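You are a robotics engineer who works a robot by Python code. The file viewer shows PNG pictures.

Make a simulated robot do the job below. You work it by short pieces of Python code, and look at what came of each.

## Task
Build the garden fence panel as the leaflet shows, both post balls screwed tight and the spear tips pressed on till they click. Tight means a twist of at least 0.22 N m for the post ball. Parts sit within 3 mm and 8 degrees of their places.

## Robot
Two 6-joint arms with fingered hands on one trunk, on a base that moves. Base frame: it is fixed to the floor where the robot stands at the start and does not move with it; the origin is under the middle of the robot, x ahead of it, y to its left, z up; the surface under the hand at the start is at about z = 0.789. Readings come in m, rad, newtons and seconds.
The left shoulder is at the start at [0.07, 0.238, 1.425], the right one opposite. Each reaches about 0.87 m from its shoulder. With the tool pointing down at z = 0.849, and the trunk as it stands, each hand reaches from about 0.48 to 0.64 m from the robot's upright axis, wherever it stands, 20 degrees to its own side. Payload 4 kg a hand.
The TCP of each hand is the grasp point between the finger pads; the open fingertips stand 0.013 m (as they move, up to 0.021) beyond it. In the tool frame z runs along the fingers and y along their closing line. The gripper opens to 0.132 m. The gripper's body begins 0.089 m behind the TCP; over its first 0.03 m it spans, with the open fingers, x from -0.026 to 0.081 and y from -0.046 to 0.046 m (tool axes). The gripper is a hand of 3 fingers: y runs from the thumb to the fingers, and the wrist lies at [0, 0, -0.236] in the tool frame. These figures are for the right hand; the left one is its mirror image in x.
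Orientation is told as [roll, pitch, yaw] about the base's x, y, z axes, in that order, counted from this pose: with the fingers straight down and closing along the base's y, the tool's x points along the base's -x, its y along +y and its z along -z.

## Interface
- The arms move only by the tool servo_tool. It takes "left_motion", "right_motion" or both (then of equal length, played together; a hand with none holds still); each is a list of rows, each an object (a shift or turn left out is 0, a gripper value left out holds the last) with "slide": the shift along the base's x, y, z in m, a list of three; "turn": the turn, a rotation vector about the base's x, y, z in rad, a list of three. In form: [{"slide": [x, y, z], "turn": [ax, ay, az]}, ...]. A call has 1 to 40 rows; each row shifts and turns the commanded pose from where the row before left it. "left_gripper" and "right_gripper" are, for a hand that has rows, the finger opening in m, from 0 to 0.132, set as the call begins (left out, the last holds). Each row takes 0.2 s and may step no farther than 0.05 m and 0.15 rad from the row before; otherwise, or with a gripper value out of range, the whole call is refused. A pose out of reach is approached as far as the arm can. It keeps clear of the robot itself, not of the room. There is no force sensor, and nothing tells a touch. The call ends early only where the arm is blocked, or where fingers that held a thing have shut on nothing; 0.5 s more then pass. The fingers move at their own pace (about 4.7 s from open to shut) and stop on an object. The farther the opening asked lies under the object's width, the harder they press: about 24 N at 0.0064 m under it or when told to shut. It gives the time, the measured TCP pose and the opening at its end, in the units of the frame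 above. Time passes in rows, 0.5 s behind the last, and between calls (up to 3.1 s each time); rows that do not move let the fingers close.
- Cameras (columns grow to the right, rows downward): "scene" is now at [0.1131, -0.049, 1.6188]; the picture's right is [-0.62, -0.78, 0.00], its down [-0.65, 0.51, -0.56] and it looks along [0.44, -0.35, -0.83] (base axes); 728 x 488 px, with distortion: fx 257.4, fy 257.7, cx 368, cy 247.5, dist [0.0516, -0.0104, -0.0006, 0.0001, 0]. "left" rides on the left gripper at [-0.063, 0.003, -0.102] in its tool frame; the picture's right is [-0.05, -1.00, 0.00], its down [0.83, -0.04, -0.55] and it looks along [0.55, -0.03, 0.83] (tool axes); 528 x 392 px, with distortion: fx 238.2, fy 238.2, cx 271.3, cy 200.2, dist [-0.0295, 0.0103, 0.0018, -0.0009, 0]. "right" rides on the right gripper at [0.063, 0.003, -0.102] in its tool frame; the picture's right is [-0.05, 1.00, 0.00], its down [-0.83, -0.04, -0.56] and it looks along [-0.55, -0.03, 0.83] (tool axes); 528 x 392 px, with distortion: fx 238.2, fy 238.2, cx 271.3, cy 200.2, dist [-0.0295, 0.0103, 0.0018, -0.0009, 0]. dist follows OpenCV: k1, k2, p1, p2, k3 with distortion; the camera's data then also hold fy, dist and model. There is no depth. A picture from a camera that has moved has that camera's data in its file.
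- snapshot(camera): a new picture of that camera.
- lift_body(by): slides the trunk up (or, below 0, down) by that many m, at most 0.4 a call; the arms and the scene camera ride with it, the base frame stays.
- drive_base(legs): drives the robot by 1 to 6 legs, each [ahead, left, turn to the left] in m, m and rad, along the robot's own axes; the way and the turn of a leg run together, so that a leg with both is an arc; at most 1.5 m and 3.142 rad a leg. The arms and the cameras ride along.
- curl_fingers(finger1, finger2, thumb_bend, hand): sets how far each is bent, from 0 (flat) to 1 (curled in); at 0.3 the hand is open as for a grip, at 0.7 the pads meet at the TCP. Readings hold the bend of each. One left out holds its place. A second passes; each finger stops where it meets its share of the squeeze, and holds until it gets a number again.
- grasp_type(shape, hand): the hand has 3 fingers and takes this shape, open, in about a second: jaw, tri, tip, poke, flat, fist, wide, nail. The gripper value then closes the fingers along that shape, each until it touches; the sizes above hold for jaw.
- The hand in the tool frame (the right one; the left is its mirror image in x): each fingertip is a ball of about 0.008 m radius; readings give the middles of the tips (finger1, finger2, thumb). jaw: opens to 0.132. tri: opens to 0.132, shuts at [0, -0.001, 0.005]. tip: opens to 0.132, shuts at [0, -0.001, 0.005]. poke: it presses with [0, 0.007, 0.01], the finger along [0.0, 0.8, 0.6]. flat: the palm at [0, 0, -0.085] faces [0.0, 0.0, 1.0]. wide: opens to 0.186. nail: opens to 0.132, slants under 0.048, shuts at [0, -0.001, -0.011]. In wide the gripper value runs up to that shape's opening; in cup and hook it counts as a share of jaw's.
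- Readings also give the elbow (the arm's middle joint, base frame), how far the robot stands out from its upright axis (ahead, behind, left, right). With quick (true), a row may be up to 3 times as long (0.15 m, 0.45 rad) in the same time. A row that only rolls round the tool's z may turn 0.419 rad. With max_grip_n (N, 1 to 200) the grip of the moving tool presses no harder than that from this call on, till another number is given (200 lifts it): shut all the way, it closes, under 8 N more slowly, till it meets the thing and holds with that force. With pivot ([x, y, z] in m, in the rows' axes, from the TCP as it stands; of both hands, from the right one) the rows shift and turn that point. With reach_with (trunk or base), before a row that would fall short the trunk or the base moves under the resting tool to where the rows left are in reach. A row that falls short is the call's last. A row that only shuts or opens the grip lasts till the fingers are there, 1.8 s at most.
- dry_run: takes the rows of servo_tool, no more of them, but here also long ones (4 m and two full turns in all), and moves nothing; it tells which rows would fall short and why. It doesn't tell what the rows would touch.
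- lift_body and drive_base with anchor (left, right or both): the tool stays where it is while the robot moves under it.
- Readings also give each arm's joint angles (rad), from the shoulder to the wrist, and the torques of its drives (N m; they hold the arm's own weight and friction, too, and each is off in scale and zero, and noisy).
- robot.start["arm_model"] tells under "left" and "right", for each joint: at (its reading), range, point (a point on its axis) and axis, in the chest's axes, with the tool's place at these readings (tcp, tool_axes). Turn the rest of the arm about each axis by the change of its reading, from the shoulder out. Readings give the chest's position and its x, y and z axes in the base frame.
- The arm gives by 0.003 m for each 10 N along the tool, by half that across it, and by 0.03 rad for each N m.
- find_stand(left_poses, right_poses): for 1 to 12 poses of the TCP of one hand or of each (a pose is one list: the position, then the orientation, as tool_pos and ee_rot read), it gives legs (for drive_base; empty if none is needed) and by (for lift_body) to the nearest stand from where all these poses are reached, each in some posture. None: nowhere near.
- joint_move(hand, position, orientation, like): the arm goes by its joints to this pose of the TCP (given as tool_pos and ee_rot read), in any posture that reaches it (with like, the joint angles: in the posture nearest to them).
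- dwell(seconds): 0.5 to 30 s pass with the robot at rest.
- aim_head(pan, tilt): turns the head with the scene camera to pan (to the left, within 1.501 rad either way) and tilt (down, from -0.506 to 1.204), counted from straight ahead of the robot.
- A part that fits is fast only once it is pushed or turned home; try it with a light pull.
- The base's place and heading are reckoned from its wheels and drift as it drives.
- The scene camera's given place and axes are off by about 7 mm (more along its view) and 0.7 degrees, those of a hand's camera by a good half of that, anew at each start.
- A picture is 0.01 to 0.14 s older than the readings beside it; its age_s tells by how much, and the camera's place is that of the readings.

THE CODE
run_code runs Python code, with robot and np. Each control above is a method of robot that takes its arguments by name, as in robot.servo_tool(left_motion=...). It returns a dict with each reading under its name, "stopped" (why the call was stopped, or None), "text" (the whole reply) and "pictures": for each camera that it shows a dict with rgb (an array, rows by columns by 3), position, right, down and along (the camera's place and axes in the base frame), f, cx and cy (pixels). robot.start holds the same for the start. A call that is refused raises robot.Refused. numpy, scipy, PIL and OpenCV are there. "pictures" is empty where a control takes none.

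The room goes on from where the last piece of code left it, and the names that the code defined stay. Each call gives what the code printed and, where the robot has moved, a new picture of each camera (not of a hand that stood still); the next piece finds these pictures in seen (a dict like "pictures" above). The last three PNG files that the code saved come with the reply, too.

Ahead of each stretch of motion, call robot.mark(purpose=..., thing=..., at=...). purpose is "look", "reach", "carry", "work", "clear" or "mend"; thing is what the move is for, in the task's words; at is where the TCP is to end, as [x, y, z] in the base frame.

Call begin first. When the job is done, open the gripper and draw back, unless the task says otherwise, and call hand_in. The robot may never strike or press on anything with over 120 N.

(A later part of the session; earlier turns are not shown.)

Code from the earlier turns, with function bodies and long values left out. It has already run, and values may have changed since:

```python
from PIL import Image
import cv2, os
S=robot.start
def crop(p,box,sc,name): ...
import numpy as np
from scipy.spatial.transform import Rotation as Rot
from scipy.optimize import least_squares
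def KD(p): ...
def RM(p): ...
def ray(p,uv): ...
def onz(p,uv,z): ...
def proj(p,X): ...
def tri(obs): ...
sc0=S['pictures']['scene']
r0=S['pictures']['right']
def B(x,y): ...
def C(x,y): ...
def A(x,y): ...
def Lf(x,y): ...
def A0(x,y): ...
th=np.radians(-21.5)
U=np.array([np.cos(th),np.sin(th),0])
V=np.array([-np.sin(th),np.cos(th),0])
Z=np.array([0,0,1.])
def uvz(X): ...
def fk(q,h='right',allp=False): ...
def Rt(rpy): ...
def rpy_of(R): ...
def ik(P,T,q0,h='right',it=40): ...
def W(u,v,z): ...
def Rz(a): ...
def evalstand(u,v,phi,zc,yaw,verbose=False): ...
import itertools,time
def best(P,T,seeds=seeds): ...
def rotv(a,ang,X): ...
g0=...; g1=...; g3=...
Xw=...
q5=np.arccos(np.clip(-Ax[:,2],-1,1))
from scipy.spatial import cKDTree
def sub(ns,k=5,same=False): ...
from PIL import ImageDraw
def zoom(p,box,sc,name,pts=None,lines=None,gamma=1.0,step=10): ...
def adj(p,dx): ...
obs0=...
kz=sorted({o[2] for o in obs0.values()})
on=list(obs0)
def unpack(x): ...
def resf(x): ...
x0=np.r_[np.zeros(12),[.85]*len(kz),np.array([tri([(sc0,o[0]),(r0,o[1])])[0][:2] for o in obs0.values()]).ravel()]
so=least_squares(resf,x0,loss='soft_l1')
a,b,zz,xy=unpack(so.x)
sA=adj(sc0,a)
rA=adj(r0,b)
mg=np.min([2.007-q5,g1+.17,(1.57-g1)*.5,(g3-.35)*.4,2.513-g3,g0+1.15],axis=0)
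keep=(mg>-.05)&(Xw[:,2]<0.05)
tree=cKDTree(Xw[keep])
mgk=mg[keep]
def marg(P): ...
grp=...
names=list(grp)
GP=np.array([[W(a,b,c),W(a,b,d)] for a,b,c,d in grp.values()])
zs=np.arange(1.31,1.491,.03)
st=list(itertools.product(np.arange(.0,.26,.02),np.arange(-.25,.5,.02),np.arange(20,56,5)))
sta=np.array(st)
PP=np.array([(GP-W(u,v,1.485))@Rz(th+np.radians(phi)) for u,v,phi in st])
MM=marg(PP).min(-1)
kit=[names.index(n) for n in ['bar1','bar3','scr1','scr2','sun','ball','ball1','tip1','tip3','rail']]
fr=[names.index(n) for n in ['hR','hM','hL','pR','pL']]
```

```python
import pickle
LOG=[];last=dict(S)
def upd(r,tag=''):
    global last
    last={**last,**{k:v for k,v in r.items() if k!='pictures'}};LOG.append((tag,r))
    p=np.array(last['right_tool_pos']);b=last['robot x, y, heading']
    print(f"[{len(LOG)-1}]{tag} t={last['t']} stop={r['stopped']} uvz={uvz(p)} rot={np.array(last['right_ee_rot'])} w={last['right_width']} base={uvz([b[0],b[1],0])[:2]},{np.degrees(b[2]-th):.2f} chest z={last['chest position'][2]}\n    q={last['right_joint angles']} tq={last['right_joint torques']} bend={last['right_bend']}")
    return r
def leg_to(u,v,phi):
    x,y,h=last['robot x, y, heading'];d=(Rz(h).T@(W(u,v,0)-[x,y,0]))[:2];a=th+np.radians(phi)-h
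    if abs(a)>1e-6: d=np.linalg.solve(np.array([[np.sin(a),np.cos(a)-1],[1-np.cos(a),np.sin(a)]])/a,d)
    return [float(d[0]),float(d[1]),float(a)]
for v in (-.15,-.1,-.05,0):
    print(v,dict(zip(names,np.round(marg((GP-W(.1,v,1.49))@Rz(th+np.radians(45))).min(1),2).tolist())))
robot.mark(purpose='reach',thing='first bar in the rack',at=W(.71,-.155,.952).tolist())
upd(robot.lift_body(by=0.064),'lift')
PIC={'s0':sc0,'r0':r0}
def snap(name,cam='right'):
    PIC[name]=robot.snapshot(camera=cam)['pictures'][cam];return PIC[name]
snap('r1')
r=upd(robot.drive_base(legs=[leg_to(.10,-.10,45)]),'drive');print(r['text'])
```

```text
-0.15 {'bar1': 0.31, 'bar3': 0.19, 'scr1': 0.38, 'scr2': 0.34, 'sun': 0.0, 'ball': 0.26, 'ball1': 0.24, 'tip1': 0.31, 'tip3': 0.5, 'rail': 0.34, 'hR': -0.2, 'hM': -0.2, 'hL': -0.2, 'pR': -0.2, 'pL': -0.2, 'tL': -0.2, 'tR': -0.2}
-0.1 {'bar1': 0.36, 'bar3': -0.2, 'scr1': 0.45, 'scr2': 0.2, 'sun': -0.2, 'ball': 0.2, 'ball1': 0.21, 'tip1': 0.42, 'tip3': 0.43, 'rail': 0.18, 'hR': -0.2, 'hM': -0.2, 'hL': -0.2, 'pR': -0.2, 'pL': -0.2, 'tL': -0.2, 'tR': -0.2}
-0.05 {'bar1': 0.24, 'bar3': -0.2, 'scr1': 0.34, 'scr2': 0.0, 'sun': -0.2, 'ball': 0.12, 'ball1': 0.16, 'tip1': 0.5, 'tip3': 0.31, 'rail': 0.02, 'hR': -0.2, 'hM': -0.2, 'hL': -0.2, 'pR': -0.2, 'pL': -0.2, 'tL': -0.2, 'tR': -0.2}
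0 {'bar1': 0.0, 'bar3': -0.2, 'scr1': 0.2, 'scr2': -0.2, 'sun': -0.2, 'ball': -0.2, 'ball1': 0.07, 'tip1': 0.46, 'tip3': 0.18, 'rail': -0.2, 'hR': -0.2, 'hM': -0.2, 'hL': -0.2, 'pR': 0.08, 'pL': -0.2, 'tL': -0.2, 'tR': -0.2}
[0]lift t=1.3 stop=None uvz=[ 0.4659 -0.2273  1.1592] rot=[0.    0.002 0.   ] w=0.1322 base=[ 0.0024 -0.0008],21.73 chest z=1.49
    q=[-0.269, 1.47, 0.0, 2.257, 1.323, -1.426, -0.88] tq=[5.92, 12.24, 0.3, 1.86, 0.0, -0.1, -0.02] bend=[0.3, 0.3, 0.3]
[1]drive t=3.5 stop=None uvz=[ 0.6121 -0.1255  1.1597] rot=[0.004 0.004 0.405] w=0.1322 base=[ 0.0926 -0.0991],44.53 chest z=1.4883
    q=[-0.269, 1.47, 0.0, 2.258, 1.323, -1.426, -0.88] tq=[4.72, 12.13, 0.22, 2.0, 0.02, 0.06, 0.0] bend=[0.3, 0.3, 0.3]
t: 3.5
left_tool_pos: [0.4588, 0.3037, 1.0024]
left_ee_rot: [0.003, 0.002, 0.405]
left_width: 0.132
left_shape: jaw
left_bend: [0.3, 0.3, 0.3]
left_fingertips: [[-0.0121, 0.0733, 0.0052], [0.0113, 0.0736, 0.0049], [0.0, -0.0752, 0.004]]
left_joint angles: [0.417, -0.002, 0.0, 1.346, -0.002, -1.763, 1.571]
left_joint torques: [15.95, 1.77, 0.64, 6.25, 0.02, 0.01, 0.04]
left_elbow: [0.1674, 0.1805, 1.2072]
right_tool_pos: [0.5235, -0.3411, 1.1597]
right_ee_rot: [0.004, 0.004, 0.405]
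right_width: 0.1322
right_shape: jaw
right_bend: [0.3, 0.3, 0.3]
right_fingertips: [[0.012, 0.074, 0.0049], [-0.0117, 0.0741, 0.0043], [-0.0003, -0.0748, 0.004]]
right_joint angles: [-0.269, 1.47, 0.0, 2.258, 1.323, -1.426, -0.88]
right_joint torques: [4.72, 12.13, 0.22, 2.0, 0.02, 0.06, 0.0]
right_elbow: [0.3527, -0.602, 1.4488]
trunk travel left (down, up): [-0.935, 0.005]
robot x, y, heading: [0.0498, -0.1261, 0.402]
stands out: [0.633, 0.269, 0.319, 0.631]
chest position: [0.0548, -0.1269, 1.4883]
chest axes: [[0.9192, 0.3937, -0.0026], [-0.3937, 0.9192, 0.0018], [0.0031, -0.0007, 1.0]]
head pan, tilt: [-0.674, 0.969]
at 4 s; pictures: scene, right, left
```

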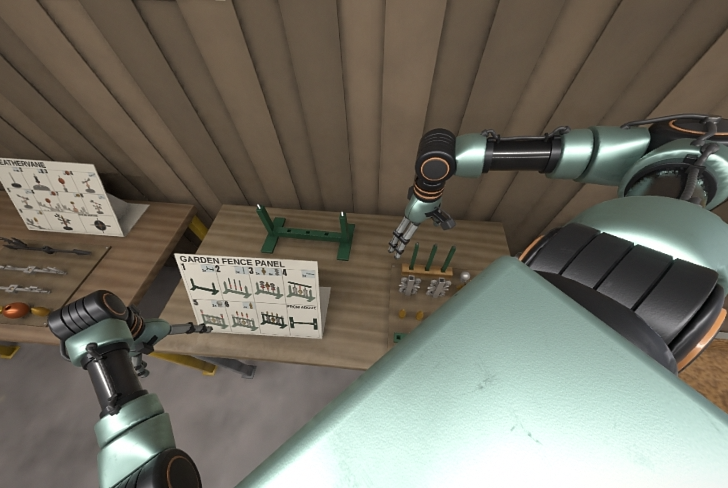

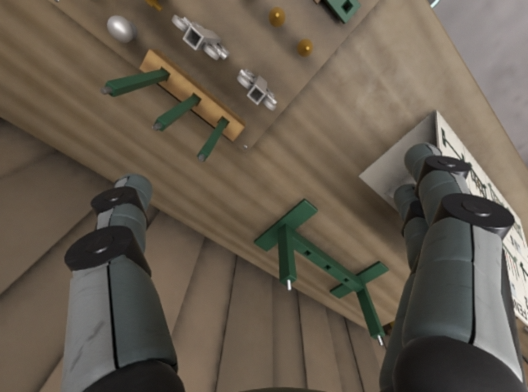

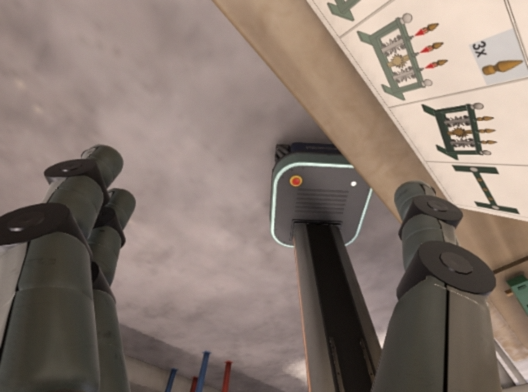

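```python
PIC['r2']=seen['right'];PIC['s2']=seen['scene'];PIC['l2']=seen['left']
def avg(name,cam='right',n=6):
    ps=[robot.snapshot(camera=cam)['pictures'][cam] for _ in range(n)]
    p=dict(ps[-1]);p['rgb']=np.round(np.mean([q['rgb'] for q in ps],0)).astype(np.uint8);PIC[name]=p
    print('noise',np.std([q['rgb'].astype(float) for q in ps],0).mean(),np.std([q['position'] for q in ps],0))
    return p
avg('r2',n=3)
for k in ('r0','r1','r2'): print(k,PIC[k]['position'],RM(PIC[k]).ravel())
def rect(p,O,a,b,w,h,res,name=None):
    xs,ys=np.meshgrid(np.arange(0,w,res),np.arange(0,h,res));X=O+xs[...,None]*a+ys[...,None]*b
    q=proj(p,X.reshape(-1,3)).reshape(*xs.shape,2).astype(np.float32)
    im=cv2.remap(p['rgb'],q[...,0],q[...,1],cv2.INTER_CUBIC)
    if name: Image.fromarray(im).save(name)
    return im
sl=W(.16,0,.25);sl/=np.linalg.norm(sl)
rect(PIC['l2'],W(.43,.56,.79)+sl*.2,-V,-sl,.44,.21,.0003,'a.png')
rect(PIC['s2'],W(.43,.56,.79)+sl*.31,-V,-sl,.46,.32,.0004,'b.png')
zoom(PIC['r2'],(90,0,330,170),6,'c.png')
print(robot.snapshot(camera='right')['t'])
```

```text
noise 5.120684627978863 [0. 0. 0.]
r0 [ 0.2889 -0.3785  1.1989] [ 0.0509  0.8322  0.5521  0.9987 -0.0424 -0.0281  0.      0.5528 -0.8333]
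r1 [ 0.2871 -0.3789  1.2619] [ 0.0507  0.8316  0.5531  0.9987 -0.0437 -0.0259  0.0026  0.5537 -0.8327]
r2 [ 0.4655 -0.3633  1.2592] [-0.3459  0.7819  0.5186  0.9383  0.2878  0.1918  0.0007  0.5529 -0.8332]
Traceback (most recent call last):
  File "code14", line 20, in <module>
    print(robot.snapshot(camera='right')['t'])
          ~~~~~~~~~~~~~~~~~~~~~~~~~~~~~~^^^^^
KeyError: 't'
at 4 s; pictures: a.png, b.png, c.png
```

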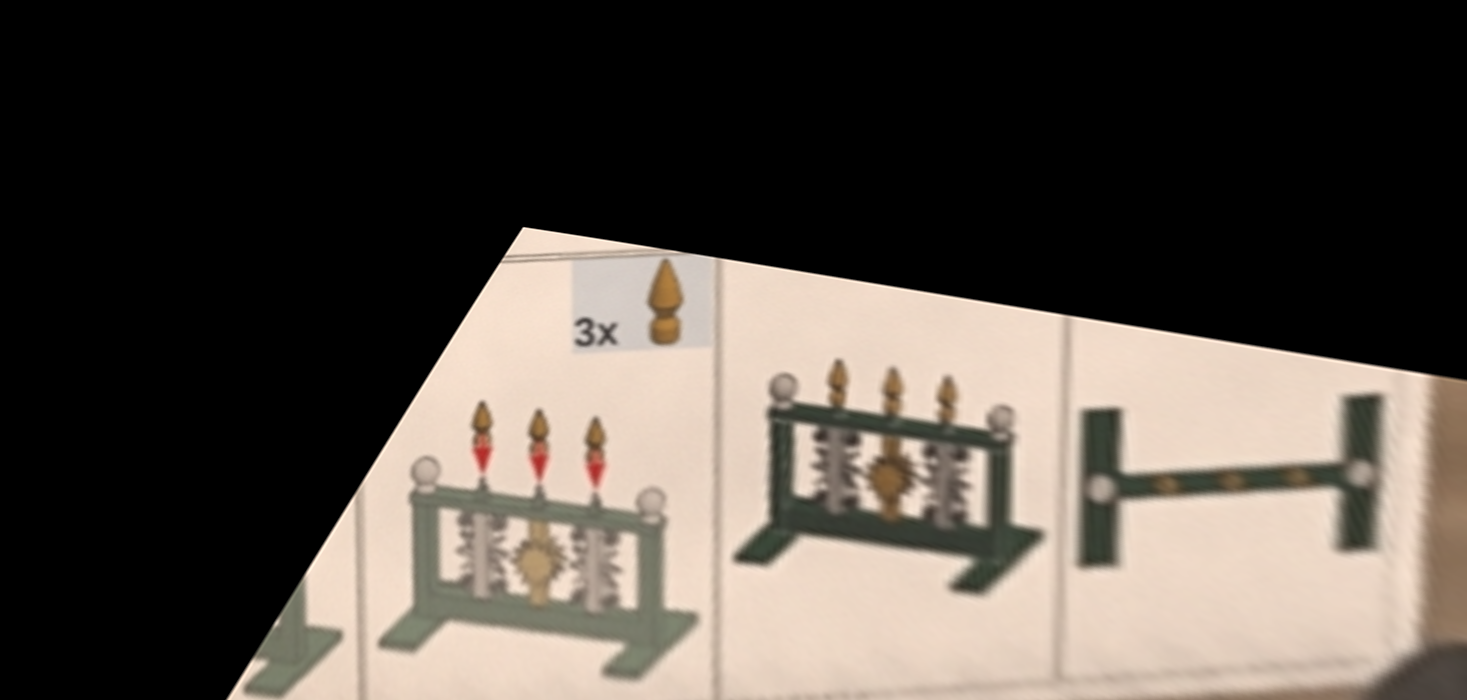

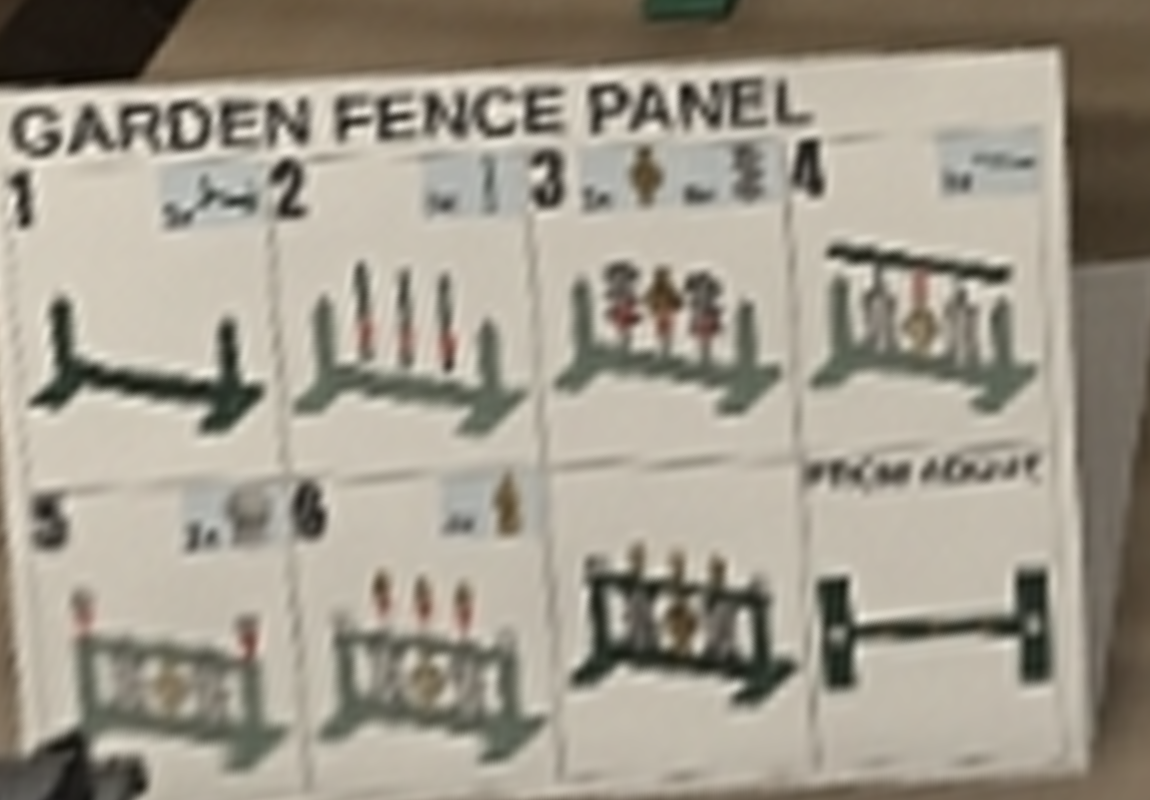

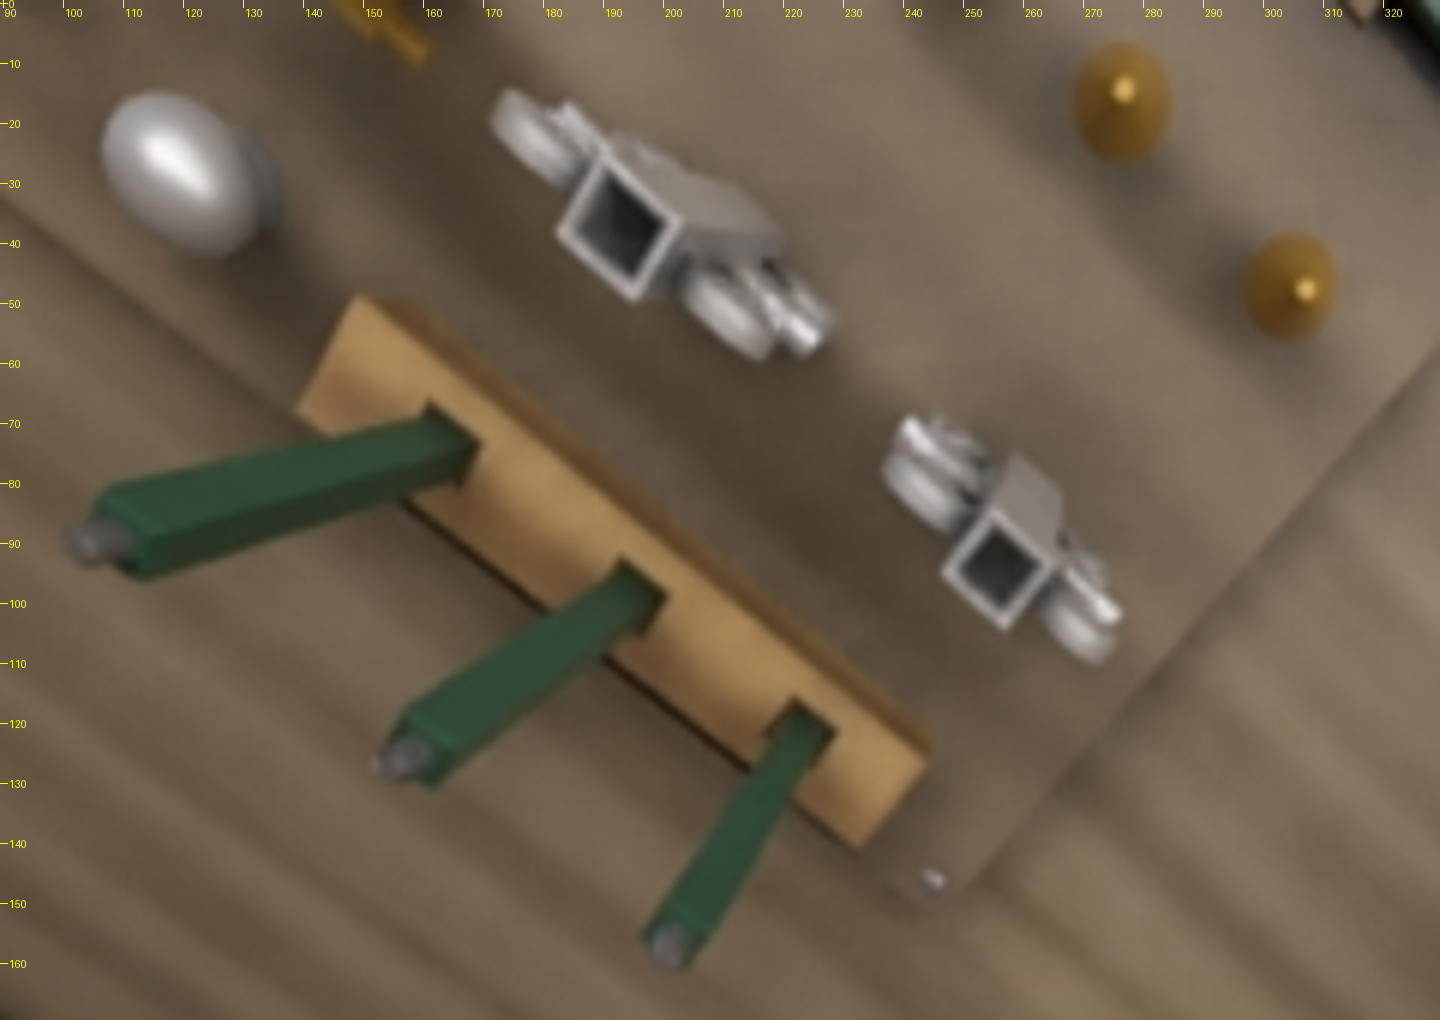

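```python
def mkrows(pts,turn=(0,0,0),vmax=.2,acc=.5,blend=.03,wmax=1.2,tspan=(0,1),minrows=1):
    """pts: way points relative to the present pose (base axes). Rounded corners, smooth speed."""
    P=[np.zeros(3)]+[np.array(p,float) for p in pts];out=[P[0]]
    for i in range(1,len(P)-1):
        a,b,c=P[i-1],P[i],P[i+1];la,lc=np.linalg.norm(a-b),np.linalg.norm(c-b)
        r=min(blend,la*.5,lc*.5);p0=b+(a-b)/la*r;p2=b+(c-b)/lc*r
        out+=[(1-s)**2*p0+2*s*(1-s)*b+s*s*p2 for s in np.linspace(0,1,12)]
    out=np.array(out+[P[-1]]);s=np.r_[0,np.cumsum(np.linalg.norm(np.diff(out,axis=0),axis=1))];L=s[-1]
    turn=np.array(turn,float);an=np.linalg.norm(turn)
    for n in range(minrows,41):
        t=(np.arange(n)+.5)*.2;T=n*.2;w=np.minimum(1,np.minimum(t,T-t)/(vmax/acc));f=np.r_[0,np.cumsum(w)]/w.sum()
        g=np.clip((f-tspan[0])/(tspan[1]-tspan[0]),0,1)
        if np.diff(f).max()*L<=vmax*.2*w.max()+1e-9 and np.diff(g).max()*an<=(min(wmax*.2,.148) if L>0 else min(wmax*.2,.41)): break
    Q=np.array([np.interp(f*L,s,out[:,k]) for k in range(3)]).T if L>0 else np.zeros((n+1,3))
    return [{'slide':a.tolist(),'turn':(turn*b).tolist()} for a,b in zip(np.diff(Q,axis=0),np.diff(g))]
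def cur(): return np.array(last['right_tool_pos'])
ROWS=[]
def servo(rows,tag='',**k):
    r=robot.servo_tool(right_motion=rows,**k);ROWS.append((len(LOG),rows,k));return upd(r,tag)
def avg(name,cam='right',n=6):
    ps=[robot.snapshot(camera=cam)['pictures'][cam] for _ in range(n)]
    p=dict(ps[-1]);p['rgbf']=np.mean([q['rgb'] for q in ps],0).astype(np.float32);p['rgb']=np.round(p['rgbf']).astype(np.uint8);PIC[name]=p
    p['st']={k:v for k,v in last.items() if k not in('pictures','arm_model','text')};p['stand']=STAND;p['log']=len(LOG)-1
    return p
STAND=1
avg('r2')
for k,s_,l in (('r0',S,-1),('r1',LOG[0][1],0)):
    PIC[k]=dict(PIC[k]);PIC[k]['st']={a:b for a,b in s_.items() if a not in('pictures','arm_model','text')};PIC[k]['stand']=0;PIC[k]['rgbf']=PIC[k]['rgb'].astype(np.float32);PIC[k]['log']=l
print('bar1 top',uvz(onz(PIC['r2'],(201,156.5),.9956)))
YAW=th-np.pi/2
tg=W(.71,-.155,1.04)
rows=mkrows([W(.68,-.145,1.10)-cur(),tg-cur()],(0,0,YAW-last['right_ee_rot'][2]));print(len(rows))
print(robot.dry_run(right_motion=rows)['text'])
```

```text
bar1 top [ 0.7057 -0.1546  0.9956]
18
every row is in reach
right fingertips at the last pose, as now bent (base frame): [[0.674, -0.419, 1.037], [0.666, -0.442, 1.037], [0.531, -0.376, 1.038]]
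at 4 s; pictures: scene
```

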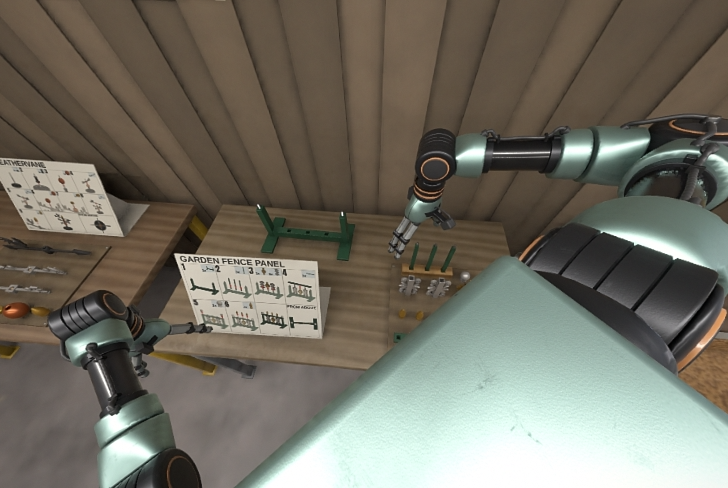

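```python
robot.mark(purpose='reach',thing='first bar in the rack',at=W(.707,-.155,.952).tolist())
y0=last['right_ee_rot'][2];c0=cur();mid=W(.675,-.143,1.10);tg=W(.707,-.155,1.03)
servo(mkrows([mid-c0],(0,0,(YAW-y0)/2)),'to bar1 a',right_gripper=0.04);avg('r3');avg('s3','scene',3)
servo(mkrows([tg-mid],(0,0,(YAW-y0)/2)),'to bar1 b');avg('r4');avg('s4','scene',3)
zoom(PIC['r3'],(0,0,528,392),2.7,'a.png',step=20)
zoom(PIC['r4'],(0,0,528,392),2.7,'b.png',step=20)
```

```text
[2]to bar1 a t=6.0 stop=None uvz=[ 0.6739 -0.1417  1.1005] rot=[-0.001  0.006 -0.77 ] w=0.0387 base=[ 0.0926 -0.0992],44.53 chest z=1.4885
    q=[-0.161, 1.108, 0.0, 1.977, 1.087, -1.599, -0.033] tq=[5.95, 11.49, 0.34, 3.19, -0.09, -0.08, -0.13] bend=[0.58, 0.58, 0.58]
[3]to bar1 b t=8.5 stop=None uvz=[ 0.706  -0.1557  1.0289] rot=[ 0.001  0.007 -1.947] w=0.039 base=[ 0.0926 -0.0992],44.53 chest z=1.4885
    q=[-0.117, 0.902, 0.0, 1.744, 0.895, -1.555, 0.916] tq=[5.67, 12.09, 0.43, 4.51, -0.14, 0.02, -0.04] bend=[0.58, 0.58, 0.58]
at 8 s; pictures: scene, right, a.png, b.png
```

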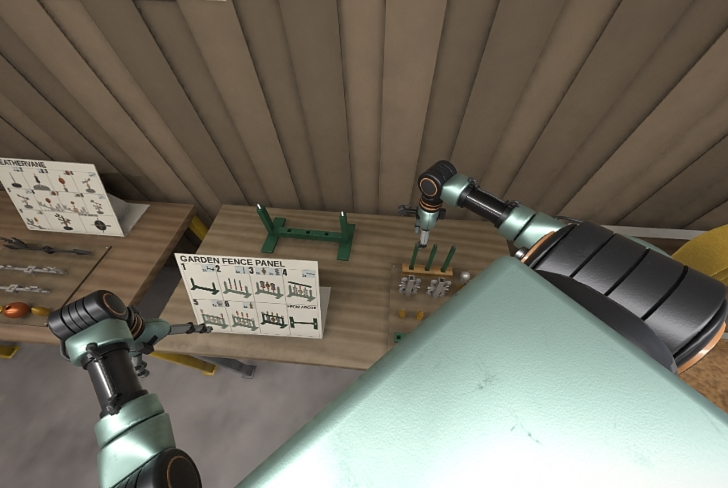

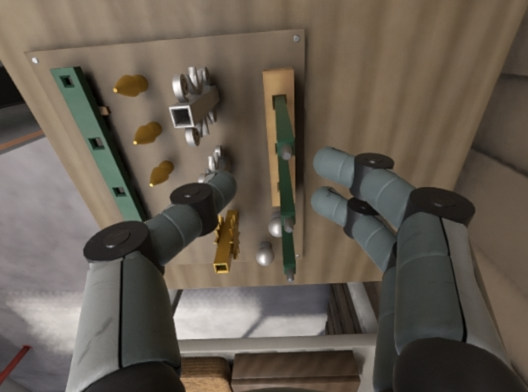

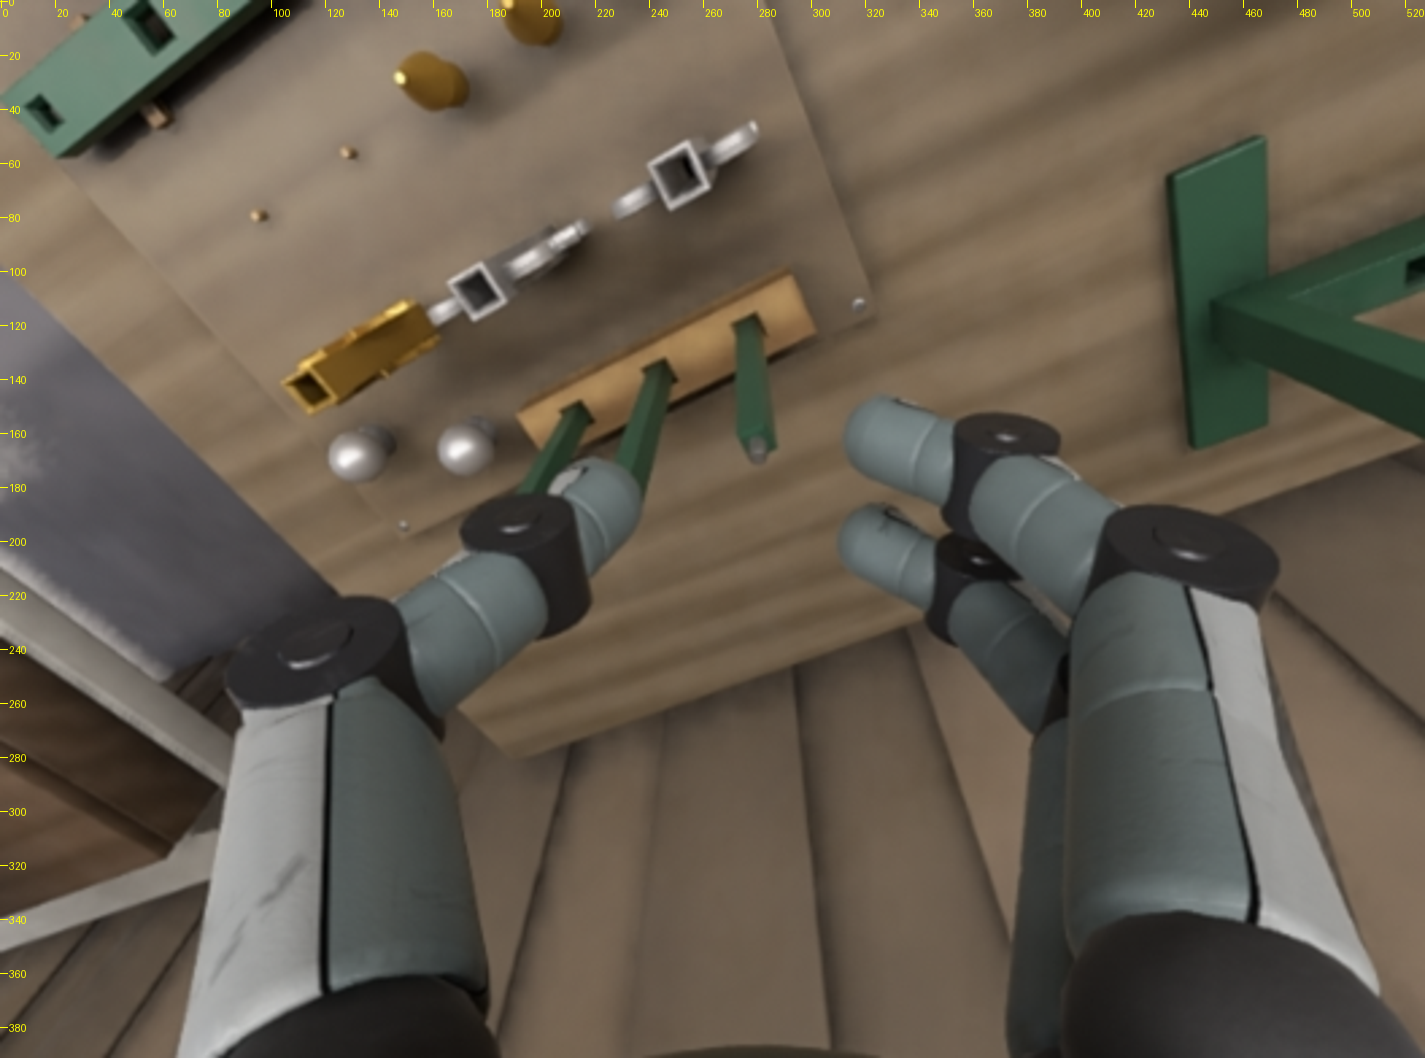

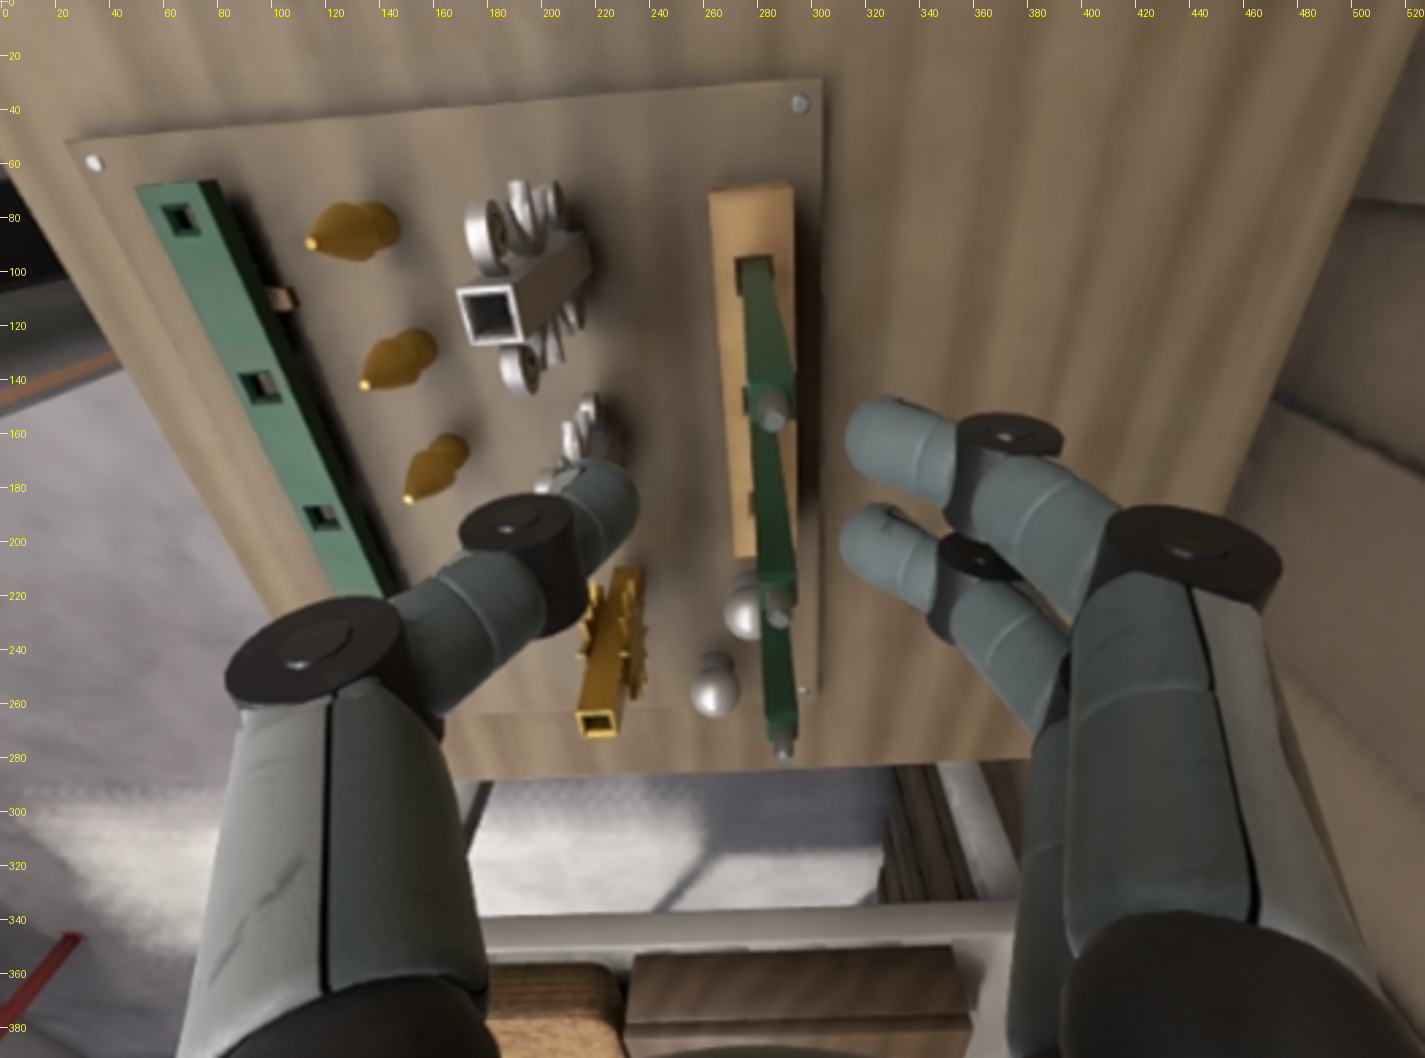

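```python
src=r'''
import numpy as np,cv2
from scipy.ndimage import map_coordinates,gaussian_filter1d
from scipy.spatial import cKDTree
RT=np.array([U,V,Z])   # base -> table axes
def rv(v): return cv2.Rodrigues(np.array(v,float))[0]
def vr(R): return Rot.from_matrix(R).as_rotvec()
if 'PAR' not in globals(): PAR={};PRI={};OBJ={};VIS={};MEAS={};EXTRA={};MASKS={}
def par(n,v,s):
    PAR[n]=np.array(v,float).ravel();PRI[n]=(PAR[n].copy(),np.ones(len(PAR[n]))*s)
HE_R=RM({'right':[-.051,.9987,0.],'down':[-.831,-.0425,-.5547],'along':[-.554,-.0283,.832]});HE_P=np.array([.063,.003,-.102])
def toolpose(P,k): x=P['T'+k];return x[:3],rv(x[3:])@PIC[k]['Rref']
def campose(P,k,he='he'):
    p,R=toolpose(P,k);h=P[he];return p+R@(HE_P+h[:3]),R@rv(h[3:])@HE_R
def prj(c,R,X):
    x=(X-c)@R;z=np.maximum(x[:,2],1e-3);a=x[:,0]/z;b=x[:,1]/z;r2=np.minimum(a*a+b*b,6)
    k1,k2,p1,p2=-0.0295,0.0103,0.0018,-0.0009;g=1+k1*r2+k2*r2*r2
    return np.c_[238.2*(a*g+2*p1*a*b+p2*(r2+2*a*a))+271.3,238.2*(b*g+p1*(r2+2*b*b)+2*p2*a*b)+200.2]
def campic(k):
    c,R=campose(PAR,k);q=dict(PIC[k]);q['position']=c;q['right'],q['down'],q['along']=R.T;return q
def standT(P,s):
    x=P['S%d'%s];R=rv([0,0,x[2]]);o=STC[s];return R,o+np.r_[x[:2],0]-R@o   # world = R*odo+t
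if 'STC' not in globals(): STC={}
def addpic(k,objs):
    p=PIC[k];s=p['stand'];st=p['st'];p['Rref']=RT@Rt(st['right_ee_rot']);p['pref']=uvz(st['right_tool_pos'])
    if s not in STC:
        STC[s]=p['pref']*[1,1,0];prev=[a for a in STC if a<s]
        if prev:
            R,t=standT(PAR,max(prev));par('S%d'%s,np.r_[(R@STC[s]+t-STC[s])[:2],PAR['S%d'%max(prev)][2]],[.02,.02,.03])
        else: par('S%d'%s,[0,0,0],[.02,.02,.03])
    R,t=standT(PAR,s);par('T'+k,np.r_[R@p['pref']+t,vr(R)],1.);VIS[k]=list(objs)
    def f(P,k=k,s=s,p=p):
        R,t=standT(P,s);a,A=toolpose(P,k);c,C=campose(P,k,'hn')
        return np.r_[(a-R@p['pref']-t)/.0008,vr(A@(R@p['Rref']).T)/.0018,(c-R@uvz(p['position'])-t)/.0011,vr(C@(R@RT@RM(p)).T)/.0018]
    EXTRA['rd'+k]=(['T'+k,'S%d'%s,'hn'],f,[k])
def seg(a,b,n):
    a=np.array(a,float);b=np.array(b,float);s=np.linspace(0,1,n+2)[1:-1,None]
    return np.c_[a+(b-a)*s,np.tile((b-a)/np.linalg.norm(b-a),(n,1)),np.minimum(s,1-s)*np.linalg.norm(b-a)]
def rectE(cx,cy,hx,hy,z,nx,ny):
    return [seg([cx-hx,cy+s*hy,z],[cx+hx,cy+s*hy,z],nx) for s in(-1,1)]+[seg([cx+s*hx,cy-hy,z],[cx+s*hx,cy+hy,z],ny) for s in(-1,1)]
def vertE(cx,cy,hx,hy,z0,z1,n): return [seg([cx+a*hx,cy+b*hy,z0],[cx+a*hx,cy+b*hy,z1],n) for a in(-1,1) for b in(-1,1)]
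def coneE(c,cx,cy,r0,z0,r1,z1,n):
    d=c-np.array([cx,cy,z0]);D=np.hypot(d[0],d[1]);a0=np.arctan2(d[1],d[0]);cs=(r0+(r1-r0)/(z1-z0)*d[2])/D
    da=np.arccos(np.clip(cs,-1,1));o=[seg([cx+r0*np.cos(a),cy+r0*np.sin(a),z0],[cx+r1*np.cos(a),cy+r1*np.sin(a),z1],n) for a in(a0+da,a0-da)]
    if abs(cs)>=1:
        for e in o:e[:,6]=0
    return o
def circE(cx,cy,r,z,n,c=None,side=0,lim=0.):
    a=np.arange(n)*2*np.pi/n;e=np.c_[cx+r*np.cos(a),cy+r*np.sin(a),np.full(n,z),-np.sin(a),np.cos(a),np.zeros(n),np.ones(n)]
    if side: e[side*np.cos(a-np.arctan2(c[1]-cy,c[0]-cx))<lim,6]=0
    return [e]
def sphE(c,m,r,n):
    m=np.array(m,float);d=c-m;D=np.linalg.norm(d);d=d/D;e1=np.cross(d,[.31,.93,.17]);e1/=np.linalg.norm(e1);e2=np.cross(d,e1);a=(np.arange(n)*2*np.pi/n)[:,None]
    return [np.c_[m+d*r*r/D+r*np.sqrt(1-(r/D)**2)*(np.cos(a)*e1+np.sin(a)*e2),-np.sin(a)*e1+np.cos(a)*e2,np.ones(n)]]
def bx(cx,cy,hx,hy,z0,z1): return ([cx-hx,cy-hy,z0],[cx+hx,cy+hy,z1])
def m_frame(d,c):
    pit,pv,ph,pz,rz,fu,fv,fz,hh,sr,sz,rh=d;E=[];Bx=[]
    for s in(-1,1):
        E+=rectE(0,s*pv,fu,fv,fz,50,14)+rectE(0,s*pv,ph,ph,pz,10,10)+vertE(0,s*pv,ph,ph,rz,pz,40)+coneE(c,0,s*pv,sr,pz,sr,sz,10)+circE(0,s*pv,sr,sz,12,c,-1,.3)
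        Bx+=[bx(0,s*pv,ph,ph,0,pz),bx(0,s*pv,fu,fv,0,fz),bx(0,s*pv,sr*.7,sr*.7,0,sz)]
    E+=rectE(0,0,rh,pv-ph,rz,2,90)[2:]
    for s in(-1,0,1):E+=rectE(0,s*pit,hh,hh,rz,7,7)
    return E,Bx+[bx(0,0,rh,pv,fz,rz)]
def m_rack(d,c):
    hu,hv,z,pit,hh=d;E=rectE(0,0,hu,hv,z,14,60)
    for s in(-1,0,1):E+=rectE(0,s*pit,hh,hh,z,7,7)
    return E,[bx(0,0,hu,hv,0,z)]
def m_bar(d,c):
    h,L,r,pl=d
    return rectE(0,0,h,h,L,7,7)+vertE(0,0,h,h,0,L,70)+coneE(c,0,0,r,L,r,L+pl,6)+circE(0,0,r,L+pl,12,c,-1,.3)+rectE(0,0,h,h,0,7,7),[bx(0,0,h,h,0,L),bx(0,0,r*.7,r*.7,0,L+pl)]
def m_scroll(d,c):
    h,hi,L=d
    return rectE(0,0,h,h,L,10,10)+rectE(0,0,hi,hi,L,8,8)+vertE(0,0,h,h,0,L,50),[bx(0,0,h,h,0,L),bx(0,0,.005,.037,.003,L-.002)]
def m_sun(d,c):
    h,hi,L=d
    return rectE(0,0,h,h,L,10,10)+rectE(0,0,hi,hi,L,8,8)+vertE(0,0,h,h,0,L,50)+rectE(0,0,h,h,0,8,8),[bx(0,0,h,h,0,L),bx(.0115,0,.003,.034,L/2-.034,L/2+.034),bx(-.0115,0,.003,.034,L/2-.034,L/2+.034)]
def m_rail(d,c):
    hu,hv,t,pit,pv,h1,h2=d;E=rectE(0,0,hu,hv,0,14,120)
    for s in(-1,0,1):E+=rectE(0,s*pit,h1,h1,0,8,8)
    for s in(-1,1):E+=rectE(0,s*pv,h2,h2,0,8,8)
    return E,[bx(0,0,hu,hv,-t,0)]
def m_ball(d,c):
    r,zc=d[:2];return sphE(c,[0,0,zc],r,60),[('s',[0,0,zc],r)]
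def m_tip(d,c):
    r,z0,r1,z1,rb=d[:5]
    return coneE(c,0,0,r,z0,r1,z1,14)+circE(0,0,r,z0,40,c,1,-.3)+circE(0,0,r1,z1,8,c,-1,.3)+circE(0,0,rb,0,30,c,1,.1),[('s',[0,0,z0],r*.85),('s',[0,0,z0*.6+z1*.4],r*.5)]
def m_screw(d,c): return sphE(c,[0,0,0],d[0],10),[]
def m_fing(k):
    def f(d,c):
        E=[]
        for t in PIC[k]['st']['right_fingertips']:
            t=np.array(t);e=sphE(c,t,d[0],48)[0];ax=t-np.array([t[0],np.sign(t[1])*.052,-.028 if abs(t[1])<.05 else -.06]);ax/=np.linalg.norm(ax)
            w=(c-t)/np.linalg.norm(c-t);ax=ax-w*(ax@w);ax/=np.linalg.norm(ax)
            e[((e[:,:3]-t)@ax)/d[0]<.35,6]=0;E.append(e)
        return E,[]
    return f
def addobj(n,kind,pose,sig,held=False,dims=None):
    par('o'+n,pose,sig);OBJ[n]=(kind,dims or 'd'+kind,held)
def objpose(P,n,k):
    if n=='fing': return toolpose(P,k)
    x=P['o'+n];p,R=x[:3],rv(x[3:])
    if OBJ[n][2]:
        a,A=toolpose(P,k);A=A@HOLD;return a+A@p,A@R
    return p+[0,0,P['z0'][0]],R
HOLD=(RT@Rt([0,0,th-np.pi/2])).T   # held frame = table axes when the hand is at its working yaw
def model(P,n,k,c):
    p,R=objpose(P,n,k);cl=(c-p)@R
    E,Bx=(m_fing(k)(P['dfing'],cl) if n=='fing' else globals()['m_'+OBJ[n][0]](P[OBJ[n][1]],cl))
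    ids=np.concatenate([np.full(len(e),i) for i,e in enumerate(E)]);E=np.vstack(E)
    return E[:,:3]@R.T+p,E[:,3:6]@R.T,E[:,6],ids,(p,R,Bx)
def occl(c,X,solids):
    o=np.zeros(len(X),bool)
    for p,R,Bx in solids:
        a=(c-p)@R;d=(X-p)@R-a;d=np.where(np.abs(d)<1e-9,1e-9,d)
        for b in Bx:
            if isinstance(b[0],str):
                m=np.array(b[1])-a;t=np.clip((d@m)/(d*d).sum(1),0,1);o|=np.linalg.norm(d*t[:,None]-m,axis=1)<b[2]-.0002;continue
            t0=(np.array(b[0])+.0001-a)/d;t1=(np.array(b[1])-.0001-a)/d
            tn=np.minimum(t0,t1).max(1);tf=np.maximum(t0,t1).min(1);o|=(tn<tf)&(tn<1)&(tf>0)
    return o
def fmask(k):
    m=np.zeros((392,528),np.uint8);c,R=campose(PAR,k);a,A=toolpose(PAR,k);T=np.array(PIC[k]['st']['right_fingertips']);q=prj(c,R,T@A.T+a);w=PIC[k]['st']['right_width']
    I=lambda p:(int(round(p[0])),int(round(p[1])))
    s=np.interp(w,[0,.04,.132],[-.5,0,1])
    for t,kn,b,r in ((q[0],(440+38*s,208),(455,392),21),(q[1],(410+25*s,265),(420,392),18),(q[2],(120-15*s,248),(120,392),20)):
        kn=np.array(kn);mid=t+(kn-t)*.42;cv2.line(m,I(t),I(kn),1,2*r);cv2.line(m,I(mid+[0,-6]),I(kn),1,68);cv2.line(m,I(kn+[0,15]),I(b),1,100)
    for poly in MASKS.get(k,[]): cv2.fillPoly(m,[np.array(poly,np.int32)],1)
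    return m
def measure(k,rng=3.,thr=4.,only=None):
    c,R=campose(PAR,k);mods={n:model(PAR,n,k,c) for n in VIS[k]};sol=[m[4] for m in mods.values()];fm=fmask(k);img=PIC[k]['rgbf'];allq=[];tmp={}
    for j,(n,(X,T,e,ids,_)) in enumerate(mods.items()):
        q=prj(c,R,X);t=(prj(c,R,X+T*1e-4)-q)/1e-4;sc=np.linalg.norm(t,axis=1)+1e-9;t/=sc[:,None]
        ok=(((X-c)@R)[:,2]>.02)&(q[:,0]>3)&(q[:,0]<524)&(q[:,1]>3)&(q[:,1]<388)&(e>0)
        ok&=~occl(c,X,sol)
        if n!='fing': ok[ok]&=fm[np.round(q[ok,1]).astype(int),np.round(q[ok,0]).astype(int)]==0
        allq.append(q[ok]);ok&=e*sc>1.2
        ii=[];lq=None
        for i in np.where(ok)[0]:
            if lq is None or np.hypot(*(q[i]-lq))>1.2: ii.append(i);lq=q[i]
        tmp[n]=(np.array(ii,int),q,t)
    PIC[k]['drawn']=np.vstack(allq)
    for n,(ii,q,t) in tmp.items():
        MEAS.pop((k,n),None)
        if len(ii)==0 or (only and n not in only) or n in PIC[k].get('skip',[]): continue
        q=q[ii];t=t[ii];nn=np.c_[-t[:,1],t[:,0]];s=np.arange(-rng-1.5,rng+1.51,.25)
        pr=0
        for o in(-.7,0,.7):
            g=(q[:,None]+o*t[:,None]+s[None,:,None]*nn[:,None]).astype(np.float32);pr=pr+cv2.remap(img,g[...,0],g[...,1],cv2.INTER_CUBIC,borderMode=cv2.BORDER_REPLICATE)/3
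        G=np.linalg.norm(gaussian_filter1d(pr,2,axis=1,order=1,mode='nearest'),axis=2)*4/np.sqrt(3)
        pk=(G[:,1:-1]>=G[:,:-2])&(G[:,1:-1]>G[:,2:])&(np.abs(s[1:-1])<=rng)&(G[:,1:-1]>thr)
        scr=pk*np.sqrt(G[:,1:-1])*np.exp(-.5*(s[1:-1]/(rng*.7))**2);j=scr.argmax(1)+1;r=np.arange(len(q));good=scr.max(1)>0
        a,b,cc=G[r,j-1],G[r,j],G[r,j+1];off=s[j]+.25*np.clip(.5*(a-cc)/np.minimum(a-2*b+cc,-1e-9),-1,1)
        if good.sum(): MEAS[(k,n)]=(ii[good],(q+off[:,None]*nn)[good],nn[good],np.clip(b[good]/10,.4,1))
def eres(P,k,n):
    ii,m,nn,w=MEAS[(k,n)];c,R=campose(P,k);X=model(P,n,k,c)[0][ii];return ((prj(c,R,X)-m)*nn).sum(1)
def solve(pics,free,it=3,cs=.5,sig=.5):
    free=[f for f in dict.fromkeys(free) if f in PAR];off={};N=0
    for f in free: off[f]=N;N+=len(PAR[f])
    for _ in range(it):
        H=np.zeros((N,N));g=np.zeros(N);bl=[]
        for (k,n),m in MEAS.items():
            if k in pics and n in VIS[k]: bl.append((['T'+k,'he']+(['dfing'] if n=='fing' else ['o'+n,OBJ[n][1],'z0']),lambda P,k=k,n=n:eres(P,k,n),m[3]*(.4 if n=='fing' else 1)))
        for d,f,ks in EXTRA.values():
            if not ks or any(k in pics for k in ks): bl.append((d,f,None))
        for deps,f,w in bl:
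            deps=[d for d in deps if d in off]
            if not deps: continue
            r=f(PAR);J=[];ix=[]
            for d in deps:
                for i in range(len(PAR[d])):
                    PAR[d][i]+=1e-6;J.append((f(PAR)-r)/1e-6);PAR[d][i]-=1e-6;ix.append(off[d]+i)
            J=np.array(J).T;ww=np.ones(len(r)) if w is None else w**2/sig**2/(1+(r/cs)**2)
            H[np.ix_(ix,ix)]+=J.T@(J*ww[:,None]);g[ix]+=J.T@(ww*r)
        for f in free:
            i=np.arange(len(PAR[f]))+off[f];H[i,i]+=1/PRI[f][1]**2;g[i]+=(PAR[f]-PRI[f][0])/PRI[f][1]**2
        dx=-np.linalg.solve(H,g)
        for f in free: PAR[f]+=dx[off[f]:off[f]+len(PAR[f])]
    sd=np.sqrt(np.diag(np.linalg.inv(H)));return {f:sd[off[f]:off[f]+len(PAR[f])] for f in free}
def fit(pics,free=(),rngs=(5,3,2,1.5),only=None,pose=True,thr=4.):
    fr=list(free)+(['T'+k for k in pics]+['S%d'%PIC[k]['stand'] for k in pics] if pose else [])
    for r in rngs:
        for k in pics: measure(k,r,thr,only)
        sd=solve(pics,fr,cs=max(.35,r/4))
    for k in pics: measure(k,rngs[-1],thr,only)
    return sd
def rep(names,sd=None):
    for n in names: print(n,np.round(PAR[n]*1000,1),'+-',np.round(sd[n]*1000,1) if sd and n in sd else '')
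def stats(k): print(k,{n:(len(MEAS[(k,n)][0]),round(float(np.median(np.abs(eres(PAR,k,n)))),2)) for n in VIS[k] if (k,n) in MEAS})
def show(k,box=(0,0,528,392),sc=2.7,name='a.png',gamma=.8,step=20):
    im=zoom(PIC[k],box,sc,None,gamma=gamma,step=step);d=ImageDraw.Draw(im)
    for q in PIC[k]['drawn']:
        x,y=(q[0]+.5-int(box[0]))*sc,(q[1]+.5-int(box[1]))*sc;d.rectangle([x-1,y-1,x,y],fill=(255,0,255))
    im.save(name)
'''
open('vis.py','w').write(src);exec(src)
par('he',np.zeros(6),[.004]*3+[.008]*3);par('hn',np.zeros(6),[.0004]*3+[.002]*3);par('z0',[.792],.01)
par('dframe',[.0785,.157,.012,.169,.0425,.092,.023,.006,.007,.003,.19,.012],.004)
par('drack',[.015,.085,.04,.059,.007],.005);par('dbar',[.005,.19,.0028,.012],.004);par('dscroll',[.009,.0065,.127],.004)
par('drail',[.016,.172,.012,.0785,.157,.008,.006],.004);par('dball',[.016,.026],.004);par('dtip',[.0115,.028,.002,.058,.009],.004);par('dscrew',[.003],.002);par('dfing',[.008],.001)
flat=[.01,.01,1e-5,1e-5,1e-5,.05];rnd=[.01,.01,1e-5,1e-5,1e-5,1e-5];lean=[.01,.01,1e-5,.02,.02,.1]
addobj('frame','frame',[.833,.272,0,0,0,-.008],flat);addobj('rack','rack',[.71,-.214,0,0,0,.01],flat)
for i,v in enumerate((-.1546,-.2138,-.2729)):addobj('bar%d'%(i+1),'bar',[.71,v,0,0,0,.01],lean)
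addobj('scr1','scroll',[.620,-.146,0,0,0,.01],flat);addobj('scr2','scroll',[.621,-.244,0,0,0,.01],flat);addobj('sun','sun',[.623,-.342,0,0,0,.01],flat,dims='dscroll')
addobj('rail','rail',[.4553,-.276,.0254,0,0,.014],[.01,.01,.01,1e-5,1e-5,.05])
addobj('ball1','ball',[.705,-.355,0,0,0,0],rnd);addobj('ball2','ball',[.676,-.428,0,0,0,0],rnd)
for i,v in enumerate((-.1278,-.1868,-.2458)):addobj('tip%d'%(i+1),'tip',[.535,v,0,0,0,0],rnd)
addobj('sw1','screw',[.4091,-.0939,.001,0,0,0],rnd);addobj('sw2','screw',[.733,-.0904,.001,0,0,0],rnd)
ALL=list(OBJ)+['fing']
for k in('r0','r1','r2','r3','r4'):addpic(k,ALL)
PRI['S0']=(np.zeros(3),np.full(3,1e-5))
PAR['S1'][:]=[.003,0,0]
for k in('r2','r3','r4'):PAR['T'+k][0]+=.003
for k,n in zip(('r0','r2','r4'),'abc'): measure(k);show(k,name=n+'.png')
```

```text
at 8 s; pictures: a.png, b.png, c.png
```

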